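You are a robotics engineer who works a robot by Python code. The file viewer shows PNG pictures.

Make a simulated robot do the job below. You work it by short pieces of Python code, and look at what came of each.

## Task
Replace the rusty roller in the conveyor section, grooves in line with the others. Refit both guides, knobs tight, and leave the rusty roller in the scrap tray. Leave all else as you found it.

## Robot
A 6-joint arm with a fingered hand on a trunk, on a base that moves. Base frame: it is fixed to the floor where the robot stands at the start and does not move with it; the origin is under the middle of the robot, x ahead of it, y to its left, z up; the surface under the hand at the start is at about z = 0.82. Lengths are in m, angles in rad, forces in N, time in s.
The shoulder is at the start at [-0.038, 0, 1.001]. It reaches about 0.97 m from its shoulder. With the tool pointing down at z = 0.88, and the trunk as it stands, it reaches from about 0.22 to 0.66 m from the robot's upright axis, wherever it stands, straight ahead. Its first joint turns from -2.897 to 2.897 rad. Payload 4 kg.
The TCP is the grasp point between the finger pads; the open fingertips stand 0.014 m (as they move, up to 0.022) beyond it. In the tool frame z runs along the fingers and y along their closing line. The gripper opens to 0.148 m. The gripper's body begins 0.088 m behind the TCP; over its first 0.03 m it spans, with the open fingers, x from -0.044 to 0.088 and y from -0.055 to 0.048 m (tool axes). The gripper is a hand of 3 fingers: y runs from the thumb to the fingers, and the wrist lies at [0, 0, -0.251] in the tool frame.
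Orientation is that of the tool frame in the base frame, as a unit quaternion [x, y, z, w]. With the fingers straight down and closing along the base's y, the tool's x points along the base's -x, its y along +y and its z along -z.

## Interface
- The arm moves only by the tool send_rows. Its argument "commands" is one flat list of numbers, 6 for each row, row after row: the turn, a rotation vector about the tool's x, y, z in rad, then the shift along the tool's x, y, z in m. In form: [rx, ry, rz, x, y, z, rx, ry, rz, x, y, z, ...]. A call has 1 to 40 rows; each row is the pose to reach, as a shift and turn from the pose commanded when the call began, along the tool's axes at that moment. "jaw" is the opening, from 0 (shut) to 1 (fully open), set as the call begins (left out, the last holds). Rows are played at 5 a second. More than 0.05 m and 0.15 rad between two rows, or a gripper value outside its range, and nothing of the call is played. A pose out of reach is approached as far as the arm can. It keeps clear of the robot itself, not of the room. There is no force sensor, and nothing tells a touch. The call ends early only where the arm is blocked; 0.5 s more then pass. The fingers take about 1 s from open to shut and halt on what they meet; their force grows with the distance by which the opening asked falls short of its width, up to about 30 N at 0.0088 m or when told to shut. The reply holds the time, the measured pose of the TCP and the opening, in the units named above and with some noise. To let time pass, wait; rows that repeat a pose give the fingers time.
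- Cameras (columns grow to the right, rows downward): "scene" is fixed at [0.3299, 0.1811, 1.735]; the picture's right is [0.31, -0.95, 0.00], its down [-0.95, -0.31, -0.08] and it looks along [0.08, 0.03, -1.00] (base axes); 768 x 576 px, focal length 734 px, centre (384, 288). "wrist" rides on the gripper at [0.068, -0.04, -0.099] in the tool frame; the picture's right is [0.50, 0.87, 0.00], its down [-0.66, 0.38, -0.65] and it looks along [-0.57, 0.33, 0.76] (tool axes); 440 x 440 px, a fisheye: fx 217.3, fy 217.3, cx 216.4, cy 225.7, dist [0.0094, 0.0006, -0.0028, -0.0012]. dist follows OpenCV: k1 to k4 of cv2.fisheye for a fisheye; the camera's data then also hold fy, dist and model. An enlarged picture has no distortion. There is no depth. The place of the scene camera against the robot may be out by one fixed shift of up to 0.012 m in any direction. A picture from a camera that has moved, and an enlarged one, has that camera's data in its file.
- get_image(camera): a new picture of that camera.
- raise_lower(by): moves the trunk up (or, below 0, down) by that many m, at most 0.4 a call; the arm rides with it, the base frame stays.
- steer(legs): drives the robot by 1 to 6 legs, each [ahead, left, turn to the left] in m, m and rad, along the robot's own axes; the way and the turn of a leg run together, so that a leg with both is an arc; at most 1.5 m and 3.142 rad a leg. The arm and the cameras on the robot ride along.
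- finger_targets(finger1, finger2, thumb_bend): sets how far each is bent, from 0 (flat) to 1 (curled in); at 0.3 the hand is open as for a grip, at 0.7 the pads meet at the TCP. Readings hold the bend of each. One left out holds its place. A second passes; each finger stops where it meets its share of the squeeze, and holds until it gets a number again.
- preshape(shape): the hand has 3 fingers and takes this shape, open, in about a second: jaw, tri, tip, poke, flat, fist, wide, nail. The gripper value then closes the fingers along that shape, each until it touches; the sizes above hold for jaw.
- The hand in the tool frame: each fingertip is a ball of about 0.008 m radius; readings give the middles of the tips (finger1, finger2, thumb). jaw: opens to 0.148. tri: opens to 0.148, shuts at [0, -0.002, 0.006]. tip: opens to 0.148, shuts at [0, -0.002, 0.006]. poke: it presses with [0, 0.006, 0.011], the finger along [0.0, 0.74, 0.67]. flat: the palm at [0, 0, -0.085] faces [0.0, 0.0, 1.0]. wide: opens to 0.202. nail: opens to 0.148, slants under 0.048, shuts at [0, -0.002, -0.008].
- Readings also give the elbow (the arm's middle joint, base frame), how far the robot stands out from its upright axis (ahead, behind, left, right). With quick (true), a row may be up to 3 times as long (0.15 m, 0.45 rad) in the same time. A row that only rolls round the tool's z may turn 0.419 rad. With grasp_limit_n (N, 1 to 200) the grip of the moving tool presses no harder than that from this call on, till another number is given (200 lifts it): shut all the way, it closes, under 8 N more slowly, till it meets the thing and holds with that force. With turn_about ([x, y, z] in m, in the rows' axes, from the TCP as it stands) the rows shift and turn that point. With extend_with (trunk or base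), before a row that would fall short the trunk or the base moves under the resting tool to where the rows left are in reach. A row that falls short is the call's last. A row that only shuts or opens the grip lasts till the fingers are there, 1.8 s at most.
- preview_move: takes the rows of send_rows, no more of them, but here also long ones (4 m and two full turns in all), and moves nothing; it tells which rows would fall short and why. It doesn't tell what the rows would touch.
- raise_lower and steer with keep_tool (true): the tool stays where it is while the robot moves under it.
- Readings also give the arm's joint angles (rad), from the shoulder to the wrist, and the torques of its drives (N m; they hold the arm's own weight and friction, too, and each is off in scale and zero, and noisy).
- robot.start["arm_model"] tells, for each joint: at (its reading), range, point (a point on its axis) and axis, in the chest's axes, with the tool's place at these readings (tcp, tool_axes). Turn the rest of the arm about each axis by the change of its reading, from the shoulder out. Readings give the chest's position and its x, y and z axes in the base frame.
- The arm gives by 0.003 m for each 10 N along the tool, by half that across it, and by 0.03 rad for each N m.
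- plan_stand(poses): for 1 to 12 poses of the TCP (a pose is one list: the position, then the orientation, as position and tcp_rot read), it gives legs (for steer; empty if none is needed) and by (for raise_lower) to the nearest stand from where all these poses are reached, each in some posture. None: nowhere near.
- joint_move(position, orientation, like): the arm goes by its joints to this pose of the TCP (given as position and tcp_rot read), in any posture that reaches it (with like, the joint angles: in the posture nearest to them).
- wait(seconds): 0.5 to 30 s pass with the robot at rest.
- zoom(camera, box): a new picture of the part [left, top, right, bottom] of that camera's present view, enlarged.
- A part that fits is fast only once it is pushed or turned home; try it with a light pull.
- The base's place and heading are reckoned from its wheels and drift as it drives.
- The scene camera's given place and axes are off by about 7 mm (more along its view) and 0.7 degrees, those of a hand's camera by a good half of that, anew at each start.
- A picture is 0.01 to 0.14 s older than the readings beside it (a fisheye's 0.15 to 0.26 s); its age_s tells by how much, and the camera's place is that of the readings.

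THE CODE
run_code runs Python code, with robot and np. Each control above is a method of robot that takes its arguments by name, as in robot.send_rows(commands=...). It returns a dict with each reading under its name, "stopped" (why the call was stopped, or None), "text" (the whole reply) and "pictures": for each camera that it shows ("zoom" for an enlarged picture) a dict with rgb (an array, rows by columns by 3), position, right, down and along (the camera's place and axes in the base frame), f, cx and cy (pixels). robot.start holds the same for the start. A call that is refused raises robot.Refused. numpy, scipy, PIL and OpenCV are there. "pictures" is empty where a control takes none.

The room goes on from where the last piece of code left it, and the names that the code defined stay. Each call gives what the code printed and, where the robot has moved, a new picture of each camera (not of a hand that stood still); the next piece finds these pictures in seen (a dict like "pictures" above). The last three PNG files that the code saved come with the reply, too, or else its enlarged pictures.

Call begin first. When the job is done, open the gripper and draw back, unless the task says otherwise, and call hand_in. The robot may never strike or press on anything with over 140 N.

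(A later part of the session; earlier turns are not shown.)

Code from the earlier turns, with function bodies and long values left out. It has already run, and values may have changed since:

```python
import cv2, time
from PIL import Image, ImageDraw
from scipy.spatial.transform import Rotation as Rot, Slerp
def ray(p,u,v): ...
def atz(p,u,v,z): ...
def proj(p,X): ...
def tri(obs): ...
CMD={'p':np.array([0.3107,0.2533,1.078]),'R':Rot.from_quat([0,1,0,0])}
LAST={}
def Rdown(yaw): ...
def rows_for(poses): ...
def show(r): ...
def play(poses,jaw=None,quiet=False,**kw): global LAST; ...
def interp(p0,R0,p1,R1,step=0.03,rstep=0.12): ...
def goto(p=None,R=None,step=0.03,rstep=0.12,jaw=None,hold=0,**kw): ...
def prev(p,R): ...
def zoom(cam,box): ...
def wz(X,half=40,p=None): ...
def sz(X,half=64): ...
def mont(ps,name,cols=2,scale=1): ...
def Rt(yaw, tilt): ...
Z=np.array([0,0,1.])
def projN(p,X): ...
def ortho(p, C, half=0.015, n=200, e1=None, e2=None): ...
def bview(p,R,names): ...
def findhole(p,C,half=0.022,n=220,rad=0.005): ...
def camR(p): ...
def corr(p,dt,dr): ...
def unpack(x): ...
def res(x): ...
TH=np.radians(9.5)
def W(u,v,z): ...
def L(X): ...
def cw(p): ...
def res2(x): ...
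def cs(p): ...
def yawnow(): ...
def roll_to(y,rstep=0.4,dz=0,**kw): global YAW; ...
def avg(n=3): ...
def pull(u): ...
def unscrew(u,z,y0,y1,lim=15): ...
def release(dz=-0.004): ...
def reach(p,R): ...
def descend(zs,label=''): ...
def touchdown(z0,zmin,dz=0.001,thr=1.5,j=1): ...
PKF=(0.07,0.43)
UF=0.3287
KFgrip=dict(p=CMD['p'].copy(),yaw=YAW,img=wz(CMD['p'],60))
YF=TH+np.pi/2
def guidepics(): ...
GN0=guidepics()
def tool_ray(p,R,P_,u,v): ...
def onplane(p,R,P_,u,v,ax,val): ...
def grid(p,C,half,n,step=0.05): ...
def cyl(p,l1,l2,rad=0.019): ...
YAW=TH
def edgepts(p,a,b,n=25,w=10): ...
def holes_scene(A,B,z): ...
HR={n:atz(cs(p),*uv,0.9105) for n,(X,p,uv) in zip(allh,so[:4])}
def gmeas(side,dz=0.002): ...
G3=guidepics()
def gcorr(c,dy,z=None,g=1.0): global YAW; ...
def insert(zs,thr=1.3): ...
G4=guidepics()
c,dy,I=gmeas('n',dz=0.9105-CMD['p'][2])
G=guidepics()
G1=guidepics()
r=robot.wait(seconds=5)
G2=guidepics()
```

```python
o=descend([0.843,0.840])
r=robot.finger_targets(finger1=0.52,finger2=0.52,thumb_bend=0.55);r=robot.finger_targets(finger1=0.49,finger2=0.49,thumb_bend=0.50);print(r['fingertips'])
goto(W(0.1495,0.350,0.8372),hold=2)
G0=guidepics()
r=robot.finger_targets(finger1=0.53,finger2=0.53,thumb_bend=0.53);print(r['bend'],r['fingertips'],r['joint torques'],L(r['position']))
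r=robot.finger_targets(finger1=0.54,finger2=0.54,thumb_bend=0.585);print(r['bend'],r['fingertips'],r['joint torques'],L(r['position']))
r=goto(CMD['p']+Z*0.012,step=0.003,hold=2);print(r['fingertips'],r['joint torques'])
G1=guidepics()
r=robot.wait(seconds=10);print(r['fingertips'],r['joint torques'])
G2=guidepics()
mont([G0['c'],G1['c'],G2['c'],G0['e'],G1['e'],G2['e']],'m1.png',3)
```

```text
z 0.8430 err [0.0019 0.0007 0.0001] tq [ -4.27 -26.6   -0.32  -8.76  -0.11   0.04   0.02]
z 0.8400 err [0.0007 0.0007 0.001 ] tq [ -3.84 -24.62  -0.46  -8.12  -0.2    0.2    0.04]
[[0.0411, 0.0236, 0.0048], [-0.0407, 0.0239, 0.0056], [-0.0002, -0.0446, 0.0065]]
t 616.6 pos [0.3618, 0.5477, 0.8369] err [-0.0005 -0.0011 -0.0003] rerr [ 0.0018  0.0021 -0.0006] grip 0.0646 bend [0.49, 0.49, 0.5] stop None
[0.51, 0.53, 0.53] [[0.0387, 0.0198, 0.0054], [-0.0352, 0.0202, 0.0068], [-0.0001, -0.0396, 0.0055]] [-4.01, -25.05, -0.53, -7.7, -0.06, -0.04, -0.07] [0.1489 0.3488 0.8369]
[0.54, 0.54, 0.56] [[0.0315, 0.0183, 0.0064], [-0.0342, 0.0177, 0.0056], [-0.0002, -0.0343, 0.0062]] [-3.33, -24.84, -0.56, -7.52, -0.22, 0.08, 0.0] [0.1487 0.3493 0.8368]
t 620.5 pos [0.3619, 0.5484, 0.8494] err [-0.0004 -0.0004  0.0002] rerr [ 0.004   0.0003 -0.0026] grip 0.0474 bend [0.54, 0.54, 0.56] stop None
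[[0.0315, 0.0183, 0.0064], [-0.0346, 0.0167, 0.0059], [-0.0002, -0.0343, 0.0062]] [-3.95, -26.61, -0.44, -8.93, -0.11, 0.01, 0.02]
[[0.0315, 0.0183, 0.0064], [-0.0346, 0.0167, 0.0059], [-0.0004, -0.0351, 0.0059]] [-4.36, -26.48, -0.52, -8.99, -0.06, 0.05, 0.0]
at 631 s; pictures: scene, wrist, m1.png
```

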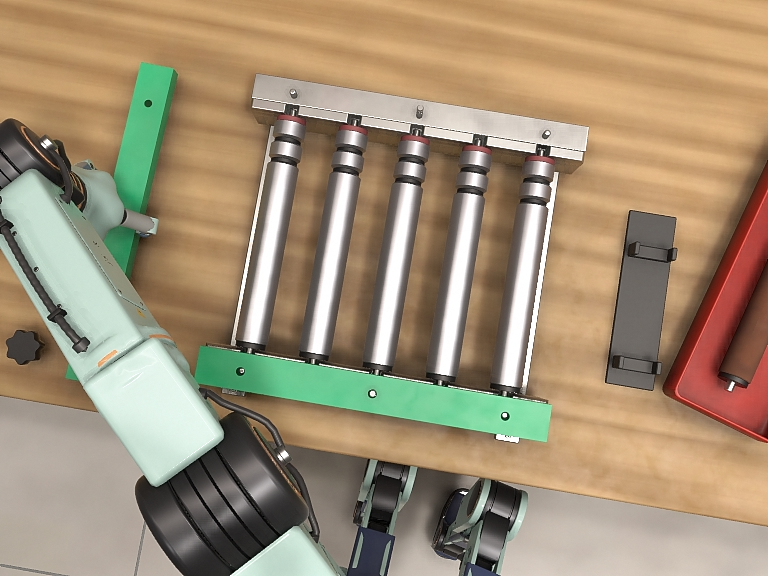

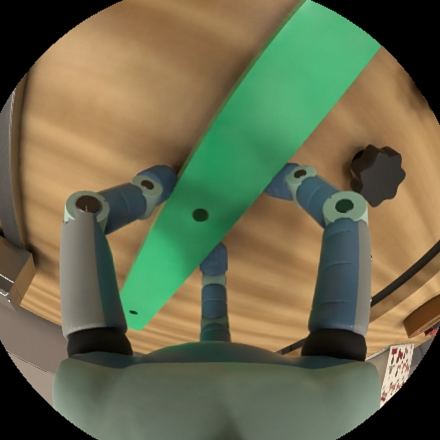

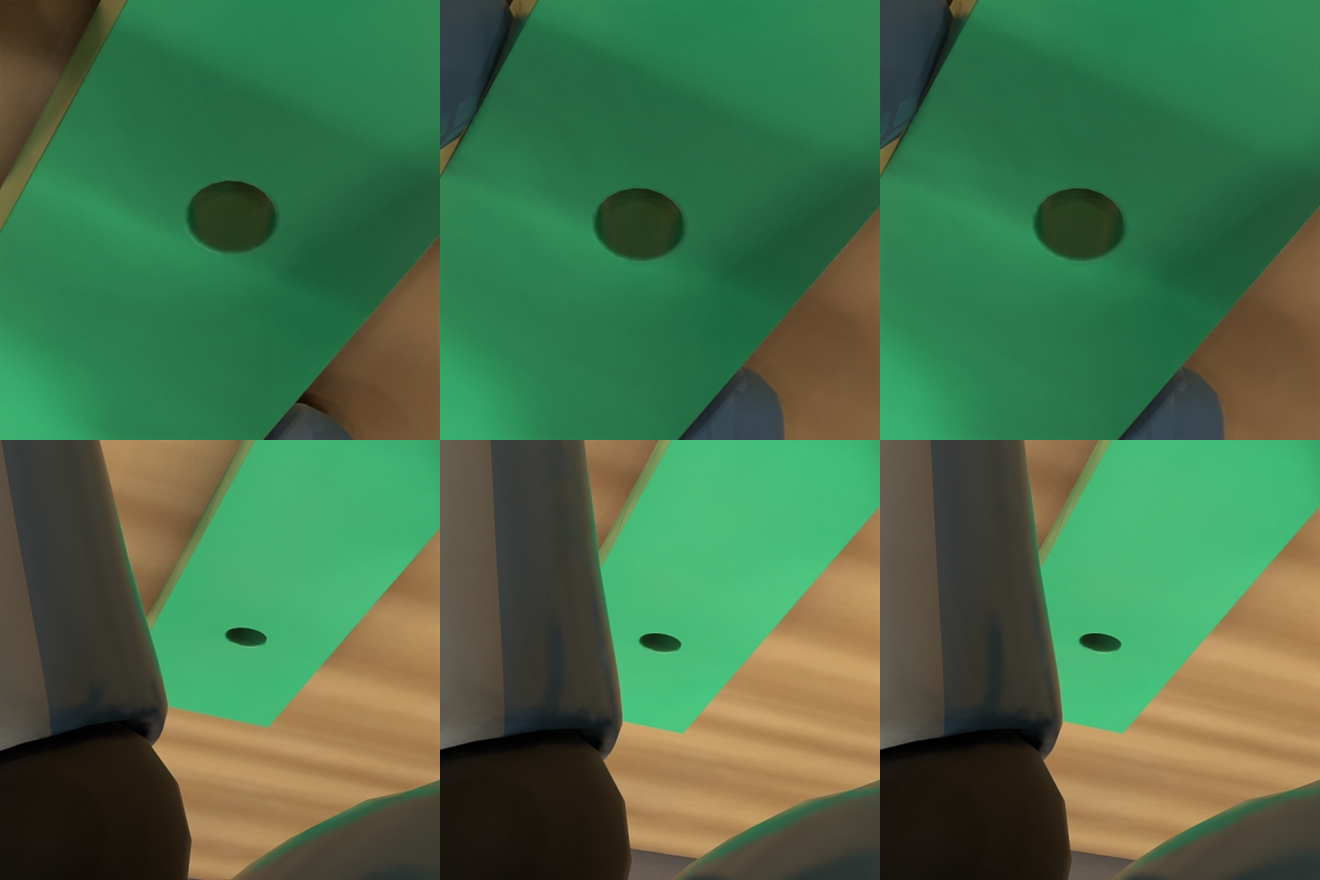

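```python
goto(W(0.15,0.345,0.91),step=0.012)
goto(W(0.15,0.30,0.965),step=0.015)
r=goto(W(0.17,0.17,0.97),step=0.02);print(r['fingertips'],r['joint torques'])
roll_to(YF+0.015,rstep=0.1)
G3=guidepics()
goto(W(UF-0.0085,0,0.97),step=0.02)
r=goto(W(UF-0.0085,0,0.95),step=0.005,hold=3);print(r['fingertips'],r['joint torques'],r['joint angles'])
c,dy,I=gmeas('f')
G4=guidepics();mont([G2['c'],G4['c'],G2['e'],G4['e']],'m1.png',4,0.7);mont(I,'m2.png')
```

```text
t 632.1 pos [0.3645, 0.5432, 0.9097] err [ 0.0009 -0.0007 -0.0003] rerr [ 0.004   0.0003 -0.0026] grip 0.047 bend [0.54, 0.54, 0.56] stop None
t 633.5 pos [0.3717, 0.4992, 0.9651] err [ 0.0007 -0.0003  0.0001] rerr [ 0.004   0.0003 -0.0026] grip 0.047 bend [0.54, 0.54, 0.56] stop None
t 635.3 pos [0.412, 0.3745, 0.9709] err [-0.0002 -0.0001  0.0009] rerr [ 0.0021 -0.0018 -0.0026] grip 0.0467 bend [0.54, 0.54, 0.55] stop None
[[0.0322, 0.0178, 0.0059], [-0.0346, 0.0167, 0.0059], [-0.0004, -0.0351, 0.0059]] [-3.01, -21.17, -0.56, -9.12, -0.23, 0.15, 0.04]
t 638.8 pos [0.4128, 0.3746, 0.9704] err [ 0.0006 -0.      0.0004] rerr [-0.0028 -0.0003 -0.0038] grip 0.0462 bend [0.55, 0.54, 0.55] stop None
t 641.6 pos [0.5899, 0.2325, 0.9705] err [0.0015 0.0008 0.0005] rerr [-0.0015  0.0013 -0.0067] grip 0.0463 bend [0.55, 0.54, 0.55] stop None
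t 643.2 pos [0.5875, 0.2308, 0.9511] err [-0.0009 -0.0009  0.0011] rerr [-0.0003  0.0028  0.0018] grip 0.0463 bend [0.55, 0.54, 0.55] stop None
[[0.0303, 0.0181, 0.0062], [-0.0329, 0.0169, 0.0058], [-0.0004, -0.0351, 0.0059]] [-2.0, -26.14, -0.14, -8.93, -0.12, -0.04, -0.02] [-0.384, 0.73, 0.0, 0.763, -0.077, 1.468, -2.939]
du -0.0004 dv 0.0040 ztop 0.9507 dyaw -0.0095 [0.56 0.55]
at 643 s; pictures: scene, wrist, m1.png, m2.png
```

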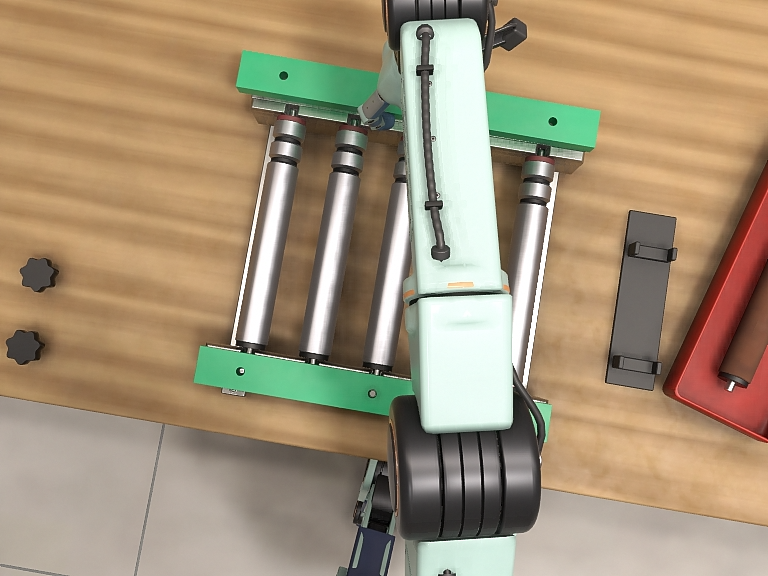

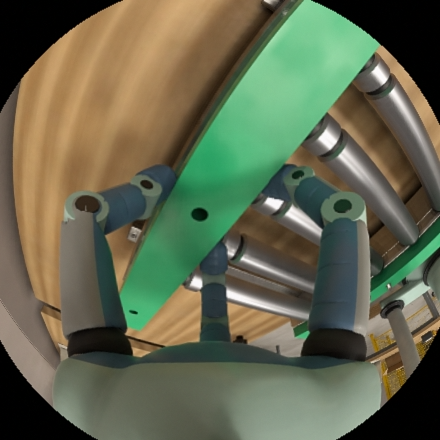

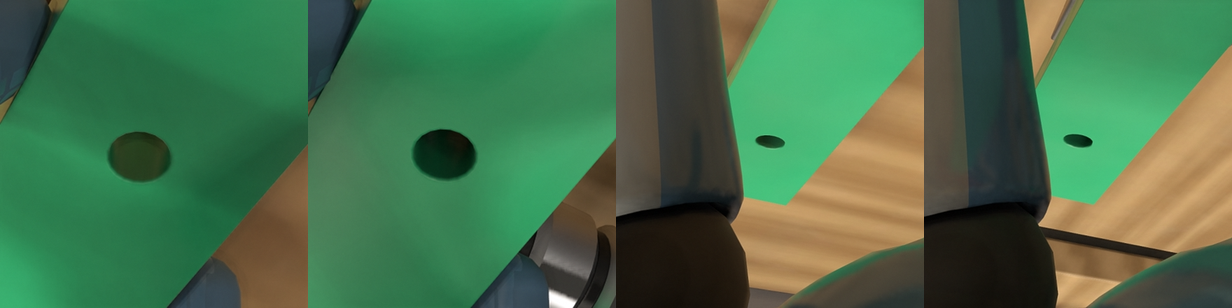

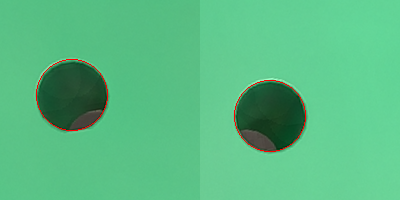

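```python
HD=np.linalg.norm(HR['fL']-HR['fR'])
c,dy,I=gmeas('f')
gcorr(c,dy,0.945);c,dy,I=gmeas('f')
if np.linalg.norm(c)>0.0006 or abs(dy)>0.003: gcorr(c,dy,g=0.8);c,dy,I=gmeas('f')
print(LAST['joint angles'])
ok=insert([0.943,0.941,0.939,0.937,0.934,0.930],thr=1.0)
c,dy,I=gmeas('f');G4=guidepics();mont([G4['c']]+I,'m1.png',3)
```

```text
du -0.0007 dv 0.0040 ztop 0.9516 dyaw -0.0095 [0.56 0.55]
du 0.0003 dv -0.0001 ztop 0.9467 dyaw -0.0008 [0.55 0.53]
[-0.377, 0.733, 0.0, 0.768, -0.075, 1.461, -2.953]
z 0.9430 err [0.0003 0.0005 0.0011] tq [ -1.68 -26.14  -0.62  -9.19  -0.11  -0.06  -0.  ]
z 0.9410 err [-0.0004  0.0001 -0.0005] tq [ -1.75 -26.6   -0.26  -8.98  -0.07  -0.04   0.  ]
z 0.9390 err [-0.001  -0.     -0.0002] tq [ -1.72 -26.22  -0.48  -9.18  -0.1   -0.02  -0.04]
z 0.9370 err [-0.0008  0.0006 -0.0007] tq [ -1.8  -26.28  -0.24  -9.13  -0.12  -0.08   0.04]
z 0.9340 err [ 0.0009 -0.0005  0.0001] tq [ -1.36 -26.29  -0.44  -9.14  -0.06  -0.06   0.02]
z 0.9300 err [ 0.001  -0.0017 -0.0007] tq [ -1.76 -26.19  -0.36  -8.99  -0.12  -0.13  -0.01]
du 0.0011 dv -0.0008 ztop 0.9312 dyaw -0.0006 [0.5  0.47]
at 651 s; pictures: scene, wrist, m1.png
```

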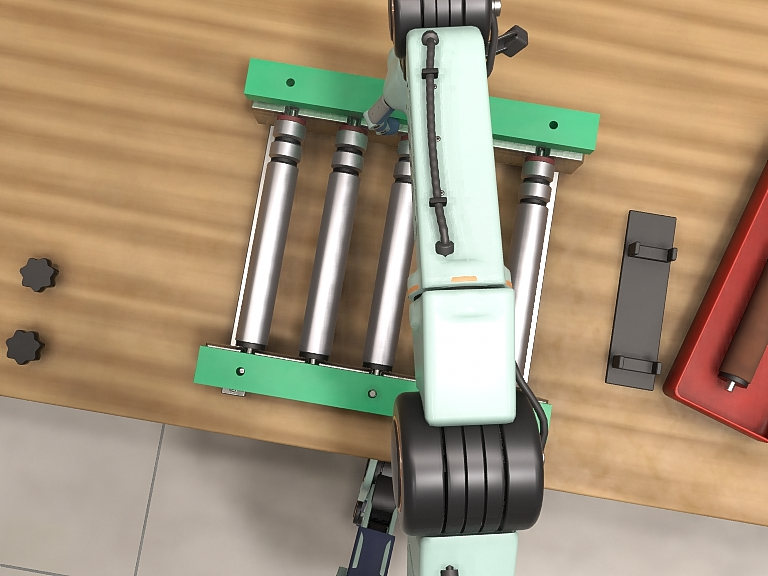

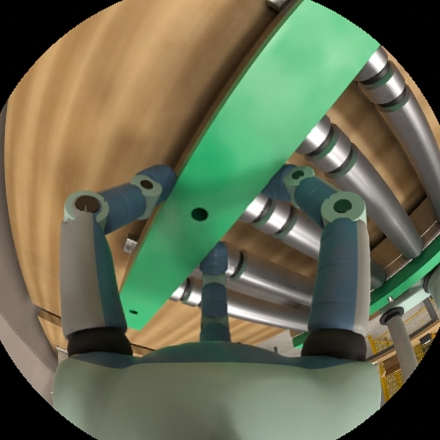

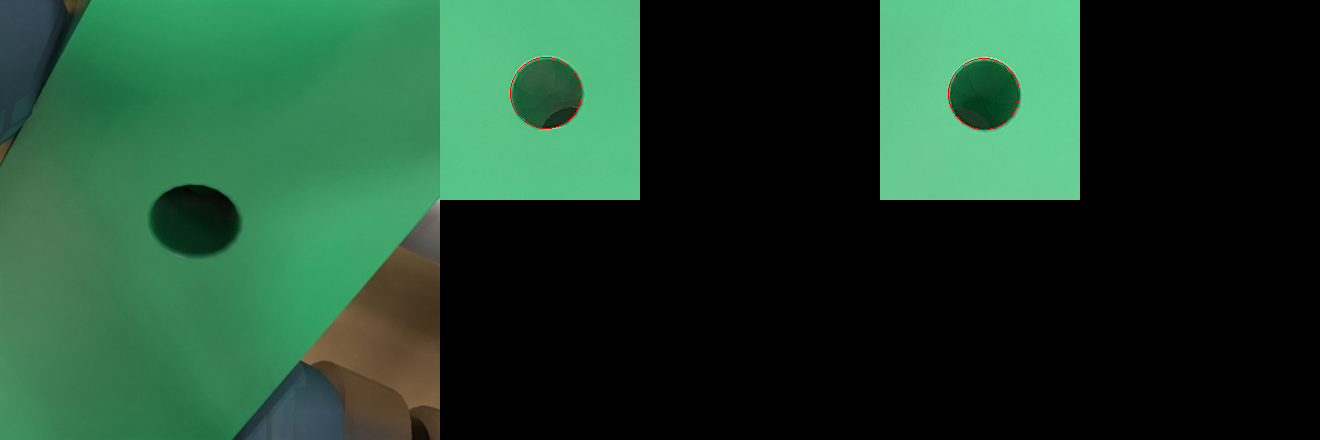

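```python
gcorr(c,0,g=0.6)
ok=insert([0.927,0.924,0.921,0.918,0.915,0.912,0.910,0.909,0.908,0.907],thr=1.0)
c,dy,I=gmeas('f');G4=guidepics();mont([G4['c']]+I,'m1.png',3)
```

```text
z 0.9270 err [ 0.0001 -0.001  -0.0003] tq [ -1.64 -26.3   -0.58  -9.02  -0.12  -0.08   0.01]
z 0.9240 err [ 0.0002 -0.0014 -0.0006] tq [ -1.51 -26.24  -0.44  -8.88  -0.07  -0.1   -0.02]
z 0.9210 err [-0.0004 -0.0005  0.0002] tq [ -1.6  -26.44  -0.3   -9.1   -0.11  -0.06   0.  ]
z 0.9180 err [ 0.0005  0.     -0.0003] tq [ -2.08 -26.28  -0.24  -8.99   0.    -0.11   0.02]
z 0.9150 err [0.0014 0.0002 0.0002] tq [ -1.85 -26.43  -0.43  -9.02  -0.    -0.09  -0.02]
z 0.9120 err [0.0008 0.0003 0.0006] tq [ -1.82 -26.16  -0.59  -9.06  -0.11  -0.01   0.  ]
z 0.9100 err [ 0.0004 -0.0004  0.0006] tq [ -2.06 -26.08  -0.39  -9.15  -0.1   -0.07  -0.02]
z 0.9090 err [0.001  0.0004 0.0005] tq [ -1.54 -26.14  -0.31  -8.91  -0.15  -0.16   0.02]
z 0.9080 err [-0.0005  0.      0.0019] tq [ -1.7  -24.84  -0.08  -7.96  -0.05   0.12   0.04]
resisted at 0.908
du -0.0006 dv 0.0007 ztop 0.9106 dyaw 0.0010 [0.55 0.57]
at 661 s; pictures: scene, wrist, m1.png
```

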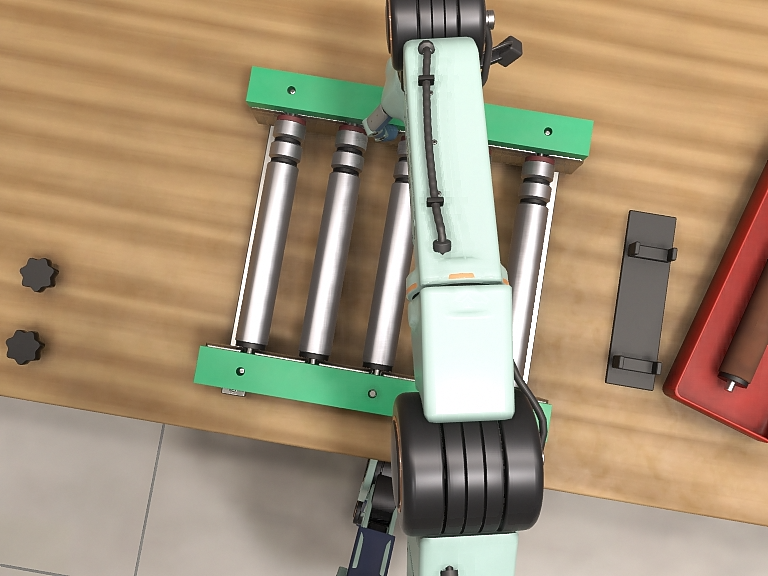

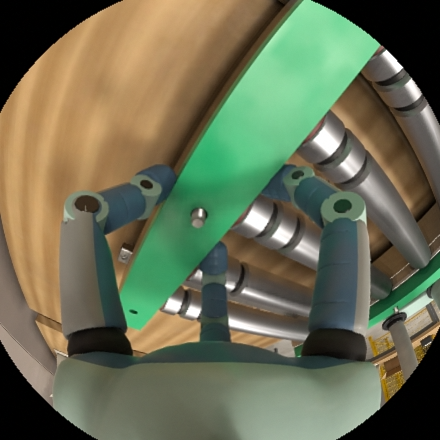

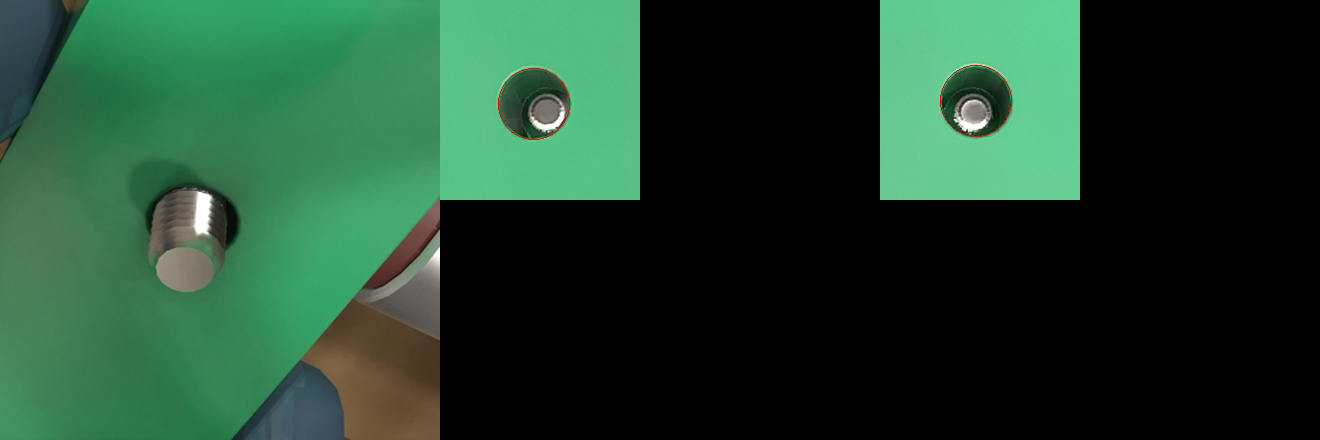

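```python
r=robot.finger_targets(finger1=0.48,finger2=0.48,thumb_bend=0.48);print(r['fingertips'])
goto(CMD['p']+Z*0.06,step=0.01)
c,dy,I=gmeas('f',dz=0.9105-CMD['p'][2])
roll_to(KFgrip['yaw'])
goto(W(0.15,0.22,0.975),step=0.03)
robot.preshape(shape='tri')
goto(W(0.07,0.36,0.96),step=0.025,jaw=0.45)
goto(W(*PKF,0.89),step=0.02,hold=1)
goto(KFgrip['p'],step=0.008,hold=2)
def toolortho(p,zt=0.0,half=0.03,n=420):
    # top view in the tool frame (uses the picture's own camera place, so reading noise cancels)
    M=camR(p);Rc=np.array([[0.5,0.866,0],[-0.655,0.378,-0.655],[-0.567,0.327,0.756]]).T
    q=dict(p);q['position']=np.array([0.068,-0.04,-0.099]);q['right'],q['down'],q['along']=Rc.T
    q=cw(q);I=Image.fromarray(ortho(q,[0,0,zt],half,n,e1=np.array([0,1.,0]),e2=np.array([-1.,0,0])))
    d=ImageDraw.Draw(I);c=(n-1)/2;s=n/2/half;d.ellipse([c-.0213*s,c-.0213*s,c+.0213*s,c+.0213*s],outline=(0,255,255));d.line([c-8,c,c+8,c],fill=(0,255,255));d.line([c,c-8,c,c+8],fill=(0,255,255))
    return I
k0=wz(CMD['p'],60)
r=goto(jaw=0.0,hold=6,grasp_limit_n=15);print(r['fingertips'],r['joint torques'])
k1=wz(CMD['p'],60)
r=goto(CMD['p']+Z*0.012,step=0.004,hold=2)
k2=wz(CMD['p'],60)
mont([toolortho(x,-0.003) for x in(KFgrip['img'],k0,k1,k2)],'m1.png',2)
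```

```text
[[0.0432, 0.0244, 0.0065], [-0.0426, 0.0252, 0.0062], [0.0001, -0.0492, 0.0057]]
t 663.9 pos [0.5882, 0.2267, 0.9691] err [-0.0008 -0.0016  0.0011] rerr [-0.0015  0.0013 -0.0005] grip 0.07 bend [0.48, 0.48, 0.48] stop None
du -0.0002 dv 0.0006 ztop 0.9105 dyaw 0.0016 [0.54 0.57]
t 664.6 pos [0.5883, 0.2267, 0.9691] err [-0.0007 -0.0016  0.0011] rerr [-0.0014  0.0015 -0.0015] grip 0.07 bend [0.48, 0.48, 0.48] stop None
t 667.0 pos [0.3848, 0.4226, 0.9745] err [ 0.0006  0.002  -0.0005] rerr [-0.0015 -0.0014 -0.0001] grip 0.07 bend [0.48, 0.48, 0.48] stop None
t 669.8 pos [0.2809, 0.5457, 0.9613] err [-0.0013  0.0002  0.0013] rerr [-0.0028  0.0001  0.0013] grip 0.0646 bend [0.53, 0.53, 0.52] stop None
t 671.2 pos [0.2715, 0.6139, 0.8903] err [ 0.0008 -0.0007  0.0003] rerr [-0.0027  0.0029  0.0013] grip 0.066 bend [0.52, 0.52, 0.52] stop None
t 672.9 pos [0.2705, 0.6154, 0.8452] err [-0.0002  0.0008  0.0007] rerr [0.     0.     0.0013] grip 0.066 bend [0.52, 0.52, 0.52] stop None
t 675.3 pos [0.2705, 0.6154, 0.845] err [-0.0002  0.0008  0.0005] rerr [0.0001 0.0028 0.0013] grip 0.0362 bend [0.6, 0.6, 0.61] stop None
[[0.0245, 0.0138, 0.0057], [-0.0224, 0.013, 0.0055], [-0.0006, -0.0241, 0.0068]] [-4.15, -25.17, -0.79, -8.01, -0.16, 0.02, -0.05]
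t 676.6 pos [0.2718, 0.6144, 0.8578] err [ 0.0011 -0.0002  0.0013] rerr [0.0001 0.0028 0.0013] grip 0.0362 bend [0.6, 0.6, 0.61] stop None
at 677 s; pictures: scene, wrist, m1.png
```

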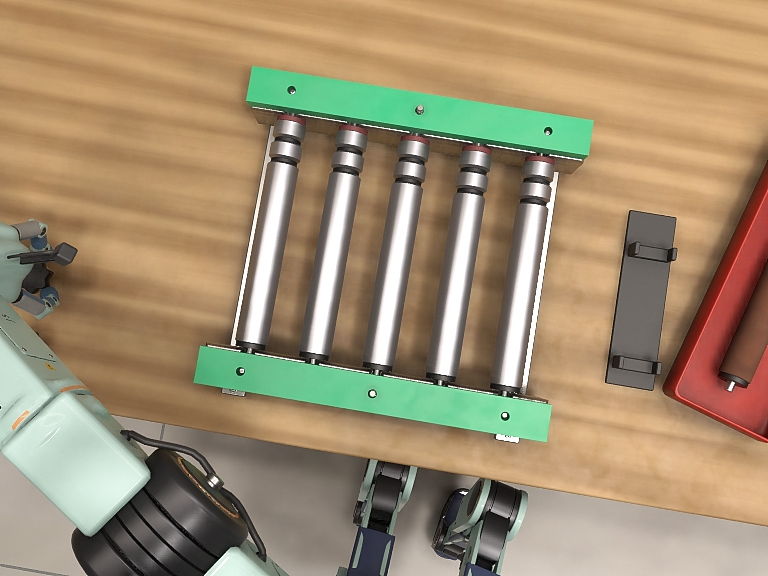

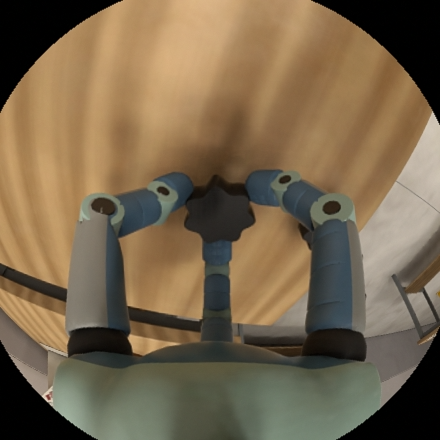

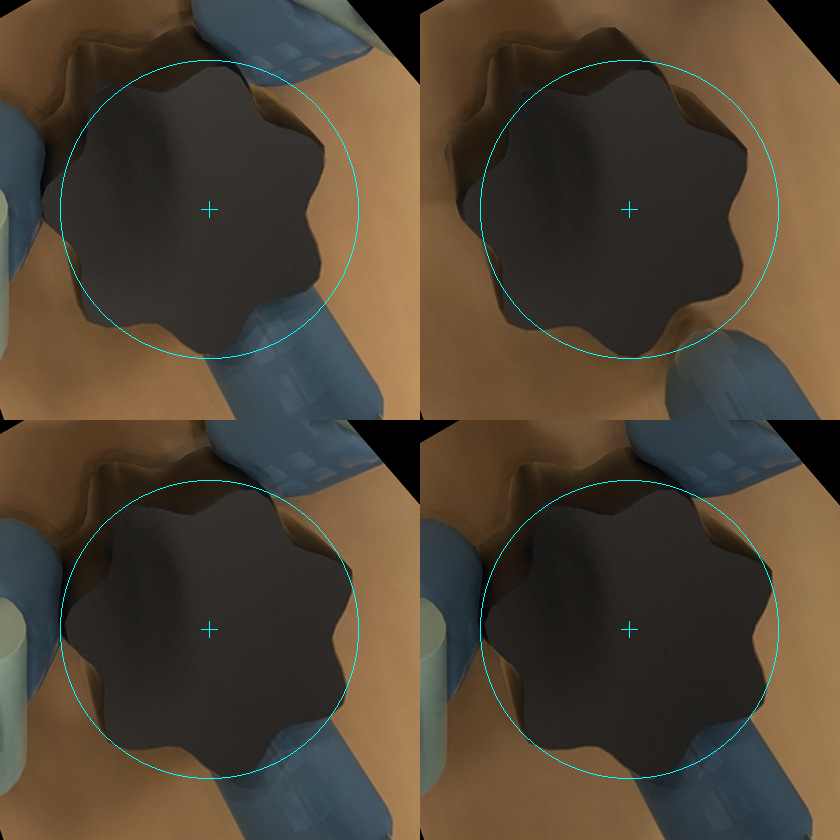

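```python
def starfit(p,zt=-0.003):
    # fits the top-face outline on the side away from the camera; returns centre (x,y) in tool, radius, phase
    I=np.array(toolortho_raw(p,zt)).astype(np.float32);g=cv2.GaussianBlur(I,(0,0),1.0)
    gx=cv2.Sobel(g,cv2.CV_32F,1,0);gy=cv2.Sobel(g,cv2.CV_32F,0,1);mag=np.sqrt((gx**2+gy**2).sum(2));mag=np.minimum(mag,40)
    return I,mag
goto(W(*PKF,0.90),step=0.012)
goto(W(0.07,0.36,0.965),step=0.02)
goto(W(0.2,0.2,0.98),step=0.025)
goto(W(UF,0,0.98),step=0.025,hold=3)
a=wz(W(UF,0,0.92),36);k3=wz(CMD['p'],60)
print(CMD['p'],LAST['position'])
def studview(p,u):
    out=[]
    for zz in (0.9105,0.922):
        I=Image.fromarray(ortho(cw(p),W(u,0,zz),0.012,420));d=ImageDraw.Draw(I);c=209.5;s=420/0.024
        rr=(0.005 if zz<0.92 else 0.003)*s;d.ellipse([c-rr,c-rr,c+rr,c+rr],outline=(255,0,0));out.append(I)
    return out
mont(studview(a,UF)+[toolortho(k3,-0.003)],'m1.png',3)
```

```text
t 677.8 pos [0.2714, 0.6144, 0.9012] err [ 0.0007 -0.0002  0.0012] rerr [0.     0.     0.0013] grip 0.0362 bend [0.6, 0.6, 0.61] stop None
t 679.3 pos [0.2814, 0.5453, 0.9649] err [-0.0008 -0.0002 -0.0001] rerr [0.0015 0.0014 0.0013] grip 0.0354 bend [0.6, 0.6, 0.61] stop None
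t 681.6 pos [0.4379, 0.4093, 0.9807] err [0.0011 0.0001 0.0007] rerr [0.0001 0.0028 0.0013] grip 0.0353 bend [0.6, 0.6, 0.61] stop None
t 684.3 pos [0.5962, 0.2317, 0.9788] err [-0.0006 -0.0015 -0.0012] rerr [0.0001 0.0028 0.0013] grip 0.0357 bend [0.6, 0.6, 0.61] stop None
[0.5968 0.2332 0.98  ] [0.5962, 0.2317, 0.9788]
at 684 s; pictures: scene, wrist, m1.png
```

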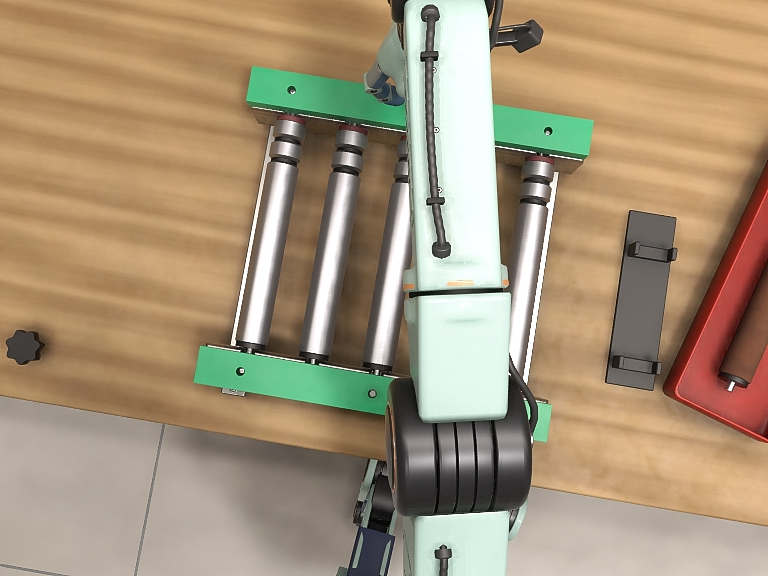

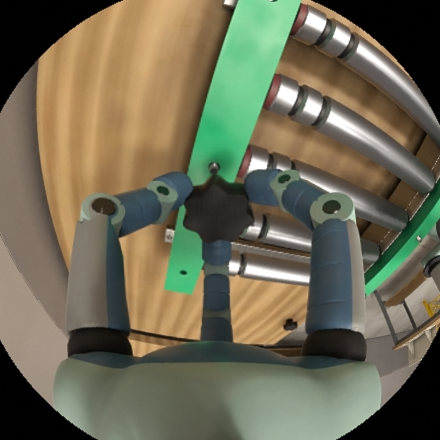

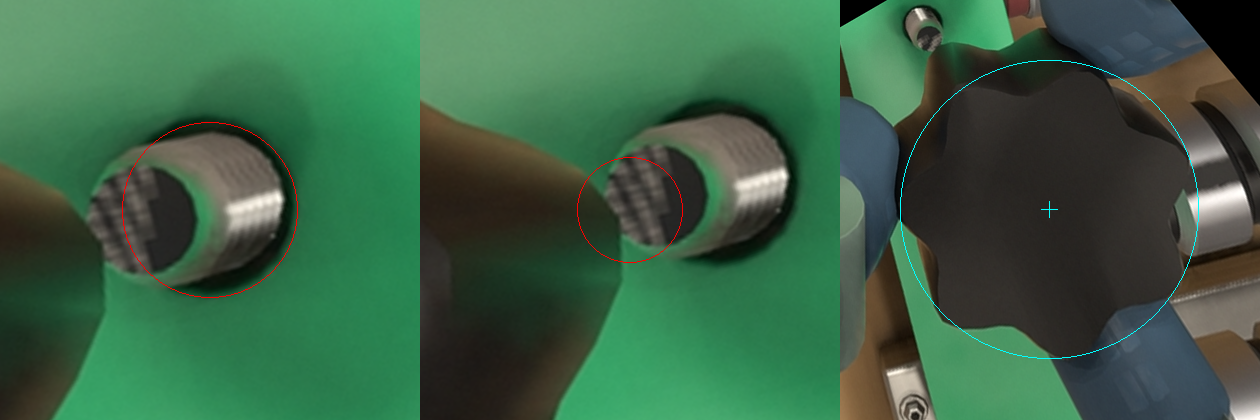

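```python
goto(W(UF,-0.0005,0.955),step=0.006,hold=1)
ok=insert([0.949,0.947,0.945,0.944,0.943,0.942,0.941,0.940,0.939],thr=1.0)
k4=wz(CMD['p'],60)
mont([toolortho(k3,-0.003),toolortho(k4,-0.003)],'m1.png',2)
```

```text
t 685.8 pos [0.5959, 0.2324, 0.9554] err [-0.001  -0.0003  0.0004] rerr [0.     0.     0.0013] grip 0.0365 bend [0.6, 0.6, 0.61] stop None
z 0.9490 err [ 0.0007 -0.001   0.0004] tq [ -1.56 -24.63  -0.56  -7.86  -0.09  -0.06  -0.02]
z 0.9470 err [-0.0015 -0.0006 -0.001 ] tq [ -1.72 -25.1   -0.52  -7.94  -0.15   0.    -0.02]
z 0.9450 err [-0.0004 -0.0008  0.0004] tq [ -1.58 -25.22  -0.48  -8.32  -0.08  -0.01   0.04]
z 0.9440 err [-0.0004 -0.0008  0.0009] tq [ -1.55 -24.16  -0.34  -7.68  -0.12   0.02   0.  ]
z 0.9430 err [ 0.0007 -0.0002  0.0007] tq [ -1.3  -22.94  -0.32  -7.15  -0.12   0.04  -0.01]
z 0.9420 err [ 0.0006 -0.0003  0.0015] tq [ -1.46 -21.74  -0.88  -6.3   -0.14   0.12  -0.01]
resisted at 0.942
at 693 s; pictures: scene, wrist, m1.png
```

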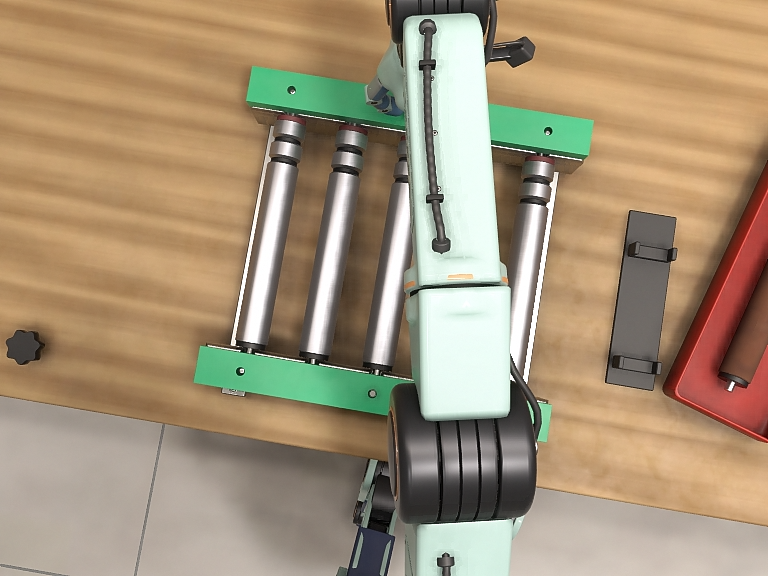

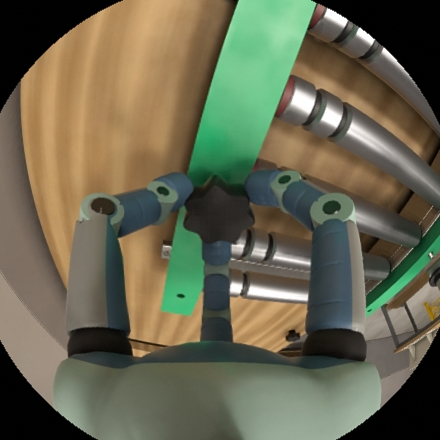

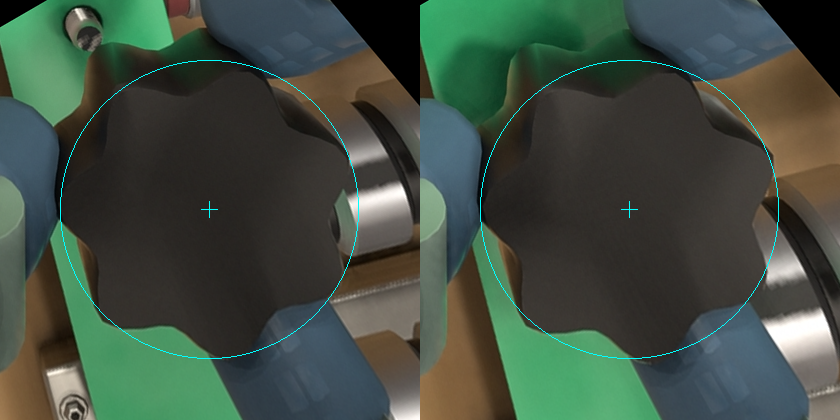

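```python
def turn_log(y1,n=6,dz=0.0,rstep=0.3,stop=None):
    y0=YAW
    for k in range(1,n+1):
        y=y0+(y1-y0)*k/n
        import io,contextlib
        with contextlib.redirect_stdout(io.StringIO()) as f: r=roll_to(y,rstep=rstep,dz=dz/n)
        r2=robot.wait(seconds=0.5)
        re=(Rot.from_quat(r2['tcp_rot'])*CMD['R'].inv()).as_rotvec()
        t=(np.array(r['joint torques'])+r2['joint torques'])/2
        print(f'yaw {y:.2f} err',(np.array(r['position'])+r2['position'])/2-CMD['p'],'lag %.3f'%re[2],'tq',t.round(2),r['stopped'] or '')
        if r['stopped'] or (stop and abs(t[6])>stop): return False
    return True
turn_log(-3.9,n=6,dz=-0.0005)
k5=wz(CMD['p'],60)
z0=CMD['p'][2]
p0,t0,_=avg()
goto(CMD['p']+Z*0.005,step=0.002,hold=2,quiet=True)
p1,t1,_=avg();print('pull',p1-p0,t1-t0,p0[2],p1[2])
goto(CMD['p']-Z*0.005,step=0.002,hold=1)
mont([toolortho(k4,-0.003),toolortho(k5,-0.003)],'m1.png',2)
```

```text
yaw 0.59 err [0.0005 0.0001 0.0015] lag 0.002 tq [ -1.25 -21.02  -0.56  -6.38  -0.16   0.1    0.02] 
yaw -0.31 err [ 0.0002 -0.0002  0.0015] lag 0.000 tq [ -0.9  -21.64  -0.45  -6.1   -0.23   0.1    0.02] 
yaw -1.21 err [-0.0003 -0.0016  0.0009] lag -0.001 tq [ -1.7  -25.02  -0.24  -7.99  -0.11   0.02   0.  ] 
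yaw -2.10 err [-0.0004  0.0008  0.0008] lag -0.003 tq [ -0.42 -24.82  -0.46  -8.07  -0.36   0.02  -0.02] 
yaw -3.00 err [0.0001 0.0012 0.0006] lag -0.005 tq [  0.23 -24.62  -0.36  -8.16  -0.88   0.08   0.02] 
yaw -3.90 err [0.0015 0.0016 0.0011] lag -0.001 tq [  0.3  -24.83  -0.4   -7.1   -0.85   0.97   0.01] 
pull [-0.0013 -0.0028  0.0036] [-1.9    -0.2367 -0.02   -0.9633  0.8    -0.8167  0.02  ] 0.9426 0.9462
t 707.4 pos [0.597, 0.2335, 0.9437] err [0.0001 0.0008 0.0022] rerr [ 0.0056 -0.0022 -0.0015] grip 0.0362 bend [0.6, 0.6, 0.61] stop None
at 707 s; pictures: scene, wrist, m1.png
```

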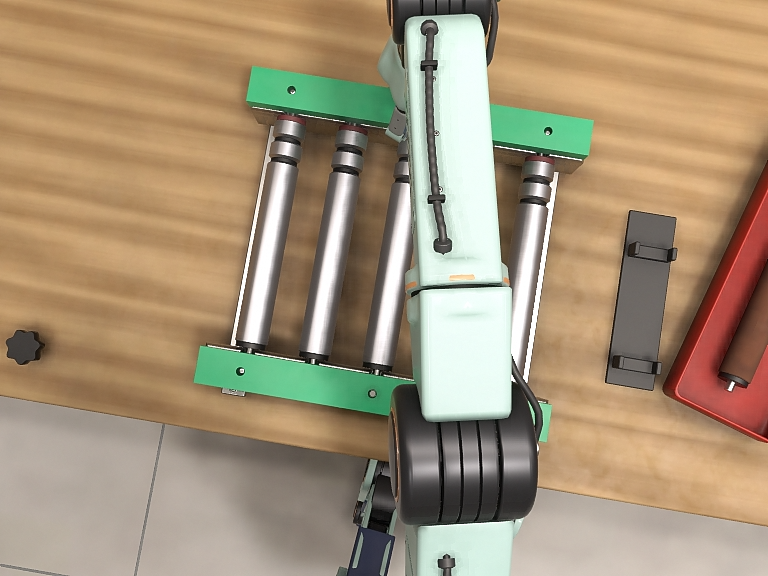

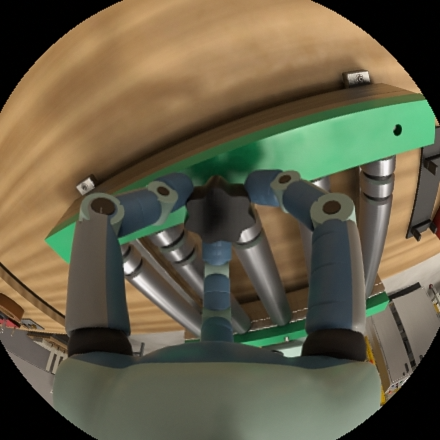

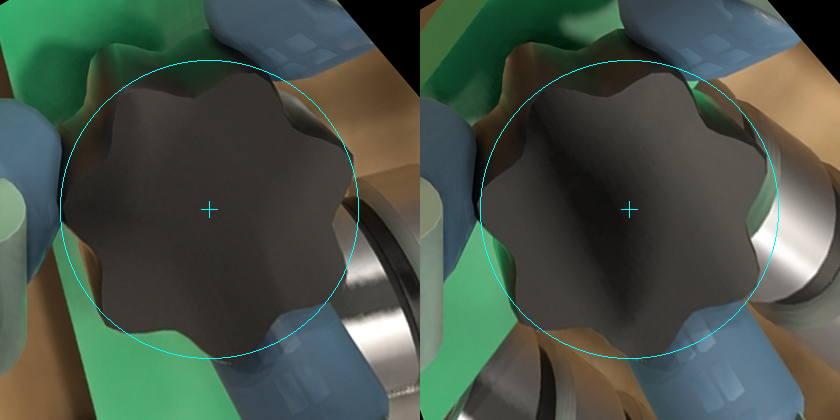

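```python
goto(W(UF+0.0007,0.0012,0.9420),step=0.002,hold=2)
turn_log(1.486,n=6)
ok=insert([0.9415,0.9405,0.9395,0.9385,0.9375],thr=0.9)
```

```text
t 708.1 pos [0.5974, 0.234, 0.9437] err [ 0.0001 -0.0005  0.0017] rerr [ 0.0037 -0.0015 -0.0022] grip 0.0362 bend [0.6, 0.6, 0.61] stop None
yaw -3.00 err [-0.0005 -0.0006 -0.0007] lag -0.001 tq [ -1.96 -24.74  -0.14  -8.27  -0.04   0.04  -0.02] 
yaw -2.10 err [-0.001  -0.0009 -0.0009] lag -0.001 tq [ -1.92 -25.02  -0.48  -8.07   0.02  -0.24   0.01] 
yaw -1.21 err [-0.0009 -0.0013  0.0006] lag -0.003 tq [ -3.49 -24.18  -0.4   -8.66   0.48  -0.32  -0.06] 
yaw -0.31 err [ 0.0001 -0.0027  0.0004] lag 0.000 tq [ -3.32 -24.79  -0.51  -7.98   0.55  -0.09   0.04] 
yaw 0.59 err [ 0.0007 -0.0004 -0.0004] lag 0.000 tq [ -3.72 -24.54  -0.5   -7.41   0.72   0.36  -0.04] 
yaw 1.49 err [ 0.0006 -0.0002 -0.001 ] lag 0.001 tq [ -3.42 -24.16  -0.34  -6.96   0.51   0.73   0.  ] 
z 0.9415 err [ 0.0002 -0.0006  0.0003] tq [ -3.7  -23.96  -0.64  -7.04   0.58   0.87  -0.02]
z 0.9405 err [ 0.0002 -0.0006  0.0012] tq [ -3.27 -24.14  -0.52  -7.2    0.66   0.81  -0.02]
z 0.9395 err [ 0.0017 -0.0005  0.0014] tq [ -4.33 -23.62  -0.22  -6.7    0.88   1.09  -0.04]
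z 0.9385 err [ 0.0018 -0.0005  0.0022] tq [ -3.78 -22.58  -0.38  -6.39   0.74   0.95  -0.02]
z 0.9375 err [ 0.0016 -0.0006  0.003 ] tq [ -3.57 -21.6   -0.34  -5.29   0.76   0.9   -0.03]
resisted at 0.9375
at 725 s; pictures: scene, wrist
```

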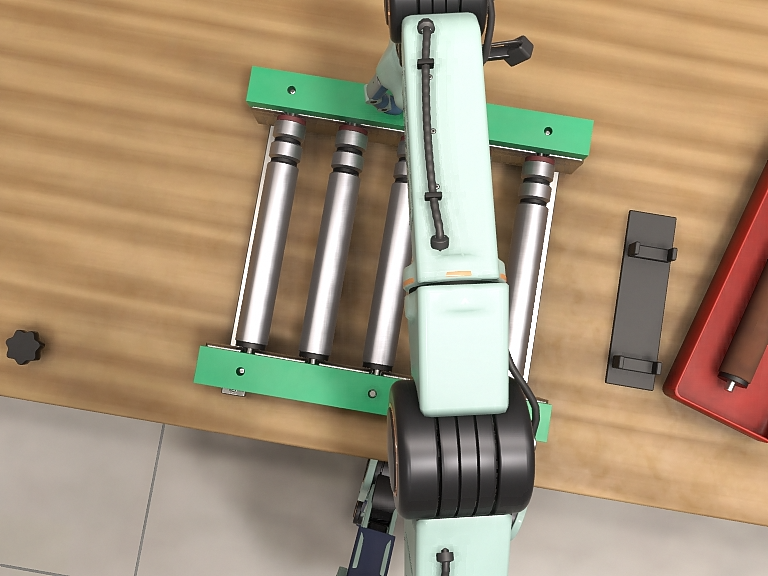

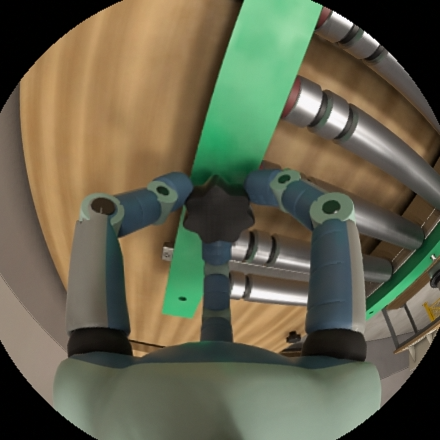

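```python
goto(W(UF+0.001,0.0003,0.938),hold=1)
turn_log(-3.9,n=6,dz=-0.001)
def pulltest(d=0.005):
    z0=CMD['p'][2];p0,t0,_=avg()
    q=CMD['p'].copy();q[2]=p0[2]+0.004
    goto(q,step=0.002,hold=2,quiet=True)
    p1,t1,_=avg();print('pull',p1-p0,t1-t0,p0[2],p1[2])
    q[2]=p0[2];goto(q,step=0.002,hold=1,quiet=True)
    return p1[2]-p0[2]
pulltest()
```

```text
t 725.5 pos [0.5989, 0.2337, 0.9405] err [0.0012 0.0001 0.0025] rerr [ 0.0012 -0.0043  0.0042] grip 0.036 bend [0.6, 0.61, 0.61] stop None
yaw 0.59 err [ 0.0008 -0.001   0.0033] lag 0.000 tq [ -3.38 -21.68  -0.42  -6.32   0.67   0.54   0.04] 
yaw -0.31 err [-0.     -0.0014  0.0021] lag 0.000 tq [ -3.59 -22.28  -0.24  -6.94   0.63  -0.4    0.01] 
yaw -1.21 err [-0.0005 -0.0005  0.0025] lag 0.003 tq [ -1.88 -22.42  -0.44  -7.46   0.01  -0.96   0.05] 
yaw -2.10 err [-0.0021 -0.0001  0.0021] lag 0.003 tq [ -0.48 -22.1   -0.31  -7.46  -0.48  -0.66   0.  ] 
yaw -3.00 err [-0.0007  0.0003  0.0017] lag 0.005 tq [ -0.47 -22.24  -0.39  -6.2   -0.48   0.26   0.  ] 
yaw -3.90 err [0.0006 0.001  0.0024] lag 0.002 tq [ -0.77 -21.59  -0.39  -5.56  -0.32   0.86   0.08] 
pull [0.001  0.0001 0.0004] [-0.08   -7.9767  0.04   -4.6033 -0.1567 -0.3467  0.0167] 0.9394 0.9398
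at 741 s; pictures: scene, wrist
```

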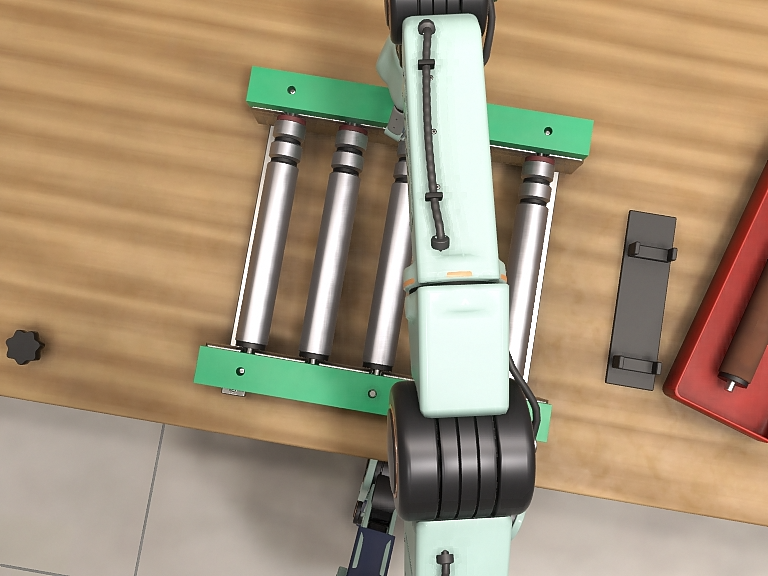

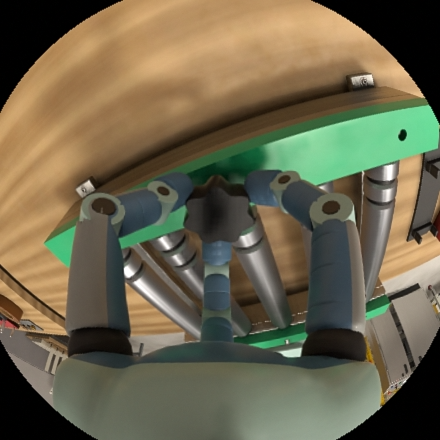

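```python
import io,contextlib
def quiet(f,*a,**k):
    with contextlib.redirect_stdout(io.StringIO()) as s: r=f(*a,**k)
    if 'STOPPED' in s.getvalue(): print(s.getvalue())
    return r
def regrip(u,v,z,y0,lim):
    quiet(goto,jaw=0.45,hold=3)
    quiet(roll_to,y0)
    quiet(goto,W(u,v,z),hold=1)
    r=goto(jaw=0.0,hold=5,grasp_limit_n=lim)
    return r
for k,zz in enumerate((0.9405,0.9395)):
    regrip(UF+0.0007,0,zz,1.486,15)
    ok=turn_log(-3.9,n=4,dz=-0.001,stop=0.3)
    if not ok:break
if ok:
    regrip(UF+0.0007,0,0.9385,1.486,30)
    ok=turn_log(-3.9,n=12,dz=-0.001,stop=0.3)
k5=wz(CMD['p'],60)
```

```text
t 749.3 pos [0.5972, 0.2326, 0.9411] err [-0.0003 -0.0007  0.0006] rerr [ 0.0001  0.0028 -0.0058] grip 0.0373 bend [0.6, 0.6, 0.6] stop None
yaw 0.14 err [-0.0006 -0.0002  0.0007] lag 0.005 tq [ -1.44 -24.41  -0.48  -8.3   -0.19   0.02   0.  ] 
yaw -1.21 err [ 0.0007 -0.001  -0.0002] lag -0.007 tq [  0.26 -24.58  -0.26  -7.7   -0.78   0.26   0.03] 
yaw -2.55 err [ 0.001  -0.001  -0.0002] lag 0.002 tq [ -1.42 -24.32  -0.46  -6.76  -0.05   0.83   0.02] 
yaw -3.90 err [ 0.001  -0.0015 -0.0002] lag -0.004 tq [ -1.23 -24.78  -0.28  -8.62  -0.15  -0.1   -0.02] 
t 766.0 pos [0.597, 0.2323, 0.9401] err [-0.0005 -0.001   0.0006] rerr [-0.0028  0.0001 -0.0058] grip 0.0379 bend [0.61, 0.6, 0.6] stop None
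yaw 0.14 err [-0.0003  0.0005 -0.0011] lag 0.001 tq [ -1.66 -26.2   -0.42  -9.26  -0.14  -0.14   0.06] 
yaw -1.21 err [-0.0004  0.0007 -0.0013] lag -0.003 tq [ -0.67 -25.71  -0.27  -8.41  -0.48   0.28  -0.02] 
yaw -2.55 err [ 0.0004  0.0004 -0.0007] lag 0.000 tq [ -1.69 -26.2   -0.34  -8.39  -0.16   0.66  -0.01] 
yaw -3.90 err [0.0008 0.0009 0.0004] lag -0.004 tq [ -1.69 -26.64  -0.26  -9.46  -0.1   -0.15  -0.02] 
t 782.5 pos [0.5985, 0.2327, 0.939] err [ 0.001  -0.0006  0.0005] rerr [ 0.0015  0.0014 -0.0043] grip 0.037 bend [0.61, 0.61, 0.6] stop None
yaw 1.04 err [ 0.0006 -0.0006  0.0004] lag -0.002 tq [ -3.7  -26.37  -0.3   -8.33   0.8   -0.05   0.04] 
yaw 0.59 err [ 0.0002 -0.0005 -0.    ] lag -0.002 tq [ -3.65 -26.78  -0.54  -9.44   0.57  -0.29   0.04] 
yaw 0.14 err [-0.0003 -0.0004 -0.    ] lag -0.003 tq [ -1.5  -26.6   -0.39  -9.46  -0.09  -0.46   0.01] 
yaw -0.31 err [-0.001  -0.001  -0.0003] lag 0.000 tq [ -1.17 -26.92  -0.34  -9.32  -0.19  -0.33   0.02] 
yaw -0.76 err [-0.001  -0.0006 -0.0003] lag 0.002 tq [  0.06 -26.89  -0.55  -9.42  -0.72  -0.3    0.04] 
yaw -1.21 err [-0.0003  0.0006 -0.0001] lag 0.002 tq [ -0.17 -26.56  -0.45  -9.46  -0.64  -0.22   0.09] 
yaw -1.66 err [ 0.0002  0.0009 -0.0001] lag 0.004 tq [  0.22 -26.67  -0.43  -9.18  -0.78  -0.16   0.06] 
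yaw -2.10 err [-0.0004  0.0003  0.0002] lag -0.001 tq [  0.33 -26.72  -0.55  -8.46  -0.78   0.5    0.02] 
yaw -2.55 err [0.0001 0.0001 0.0001] lag -0.002 tq [ -0.06 -26.84  -0.48  -8.54  -0.65   0.52   0.02] 
yaw -3.00 err [ 0.0019  0.0009 -0.0014] lag -0.001 tq [  0.06 -26.82  -0.16  -8.3   -0.64   0.45   0.01] 
yaw -3.45 err [ 0.0021  0.0006 -0.0014] lag 0.004 tq [ -1.68 -26.66  -0.34  -8.16  -0.1    0.62   0.01] 
yaw -3.90 err [ 0.0008  0.0008 -0.001 ] lag -0.004 tq [ -2.26 -25.92  -0.55  -8.53  -0.07   0.64   0.04]
at 798 s; pictures: scene, wrist, 1113_zoom.png
```

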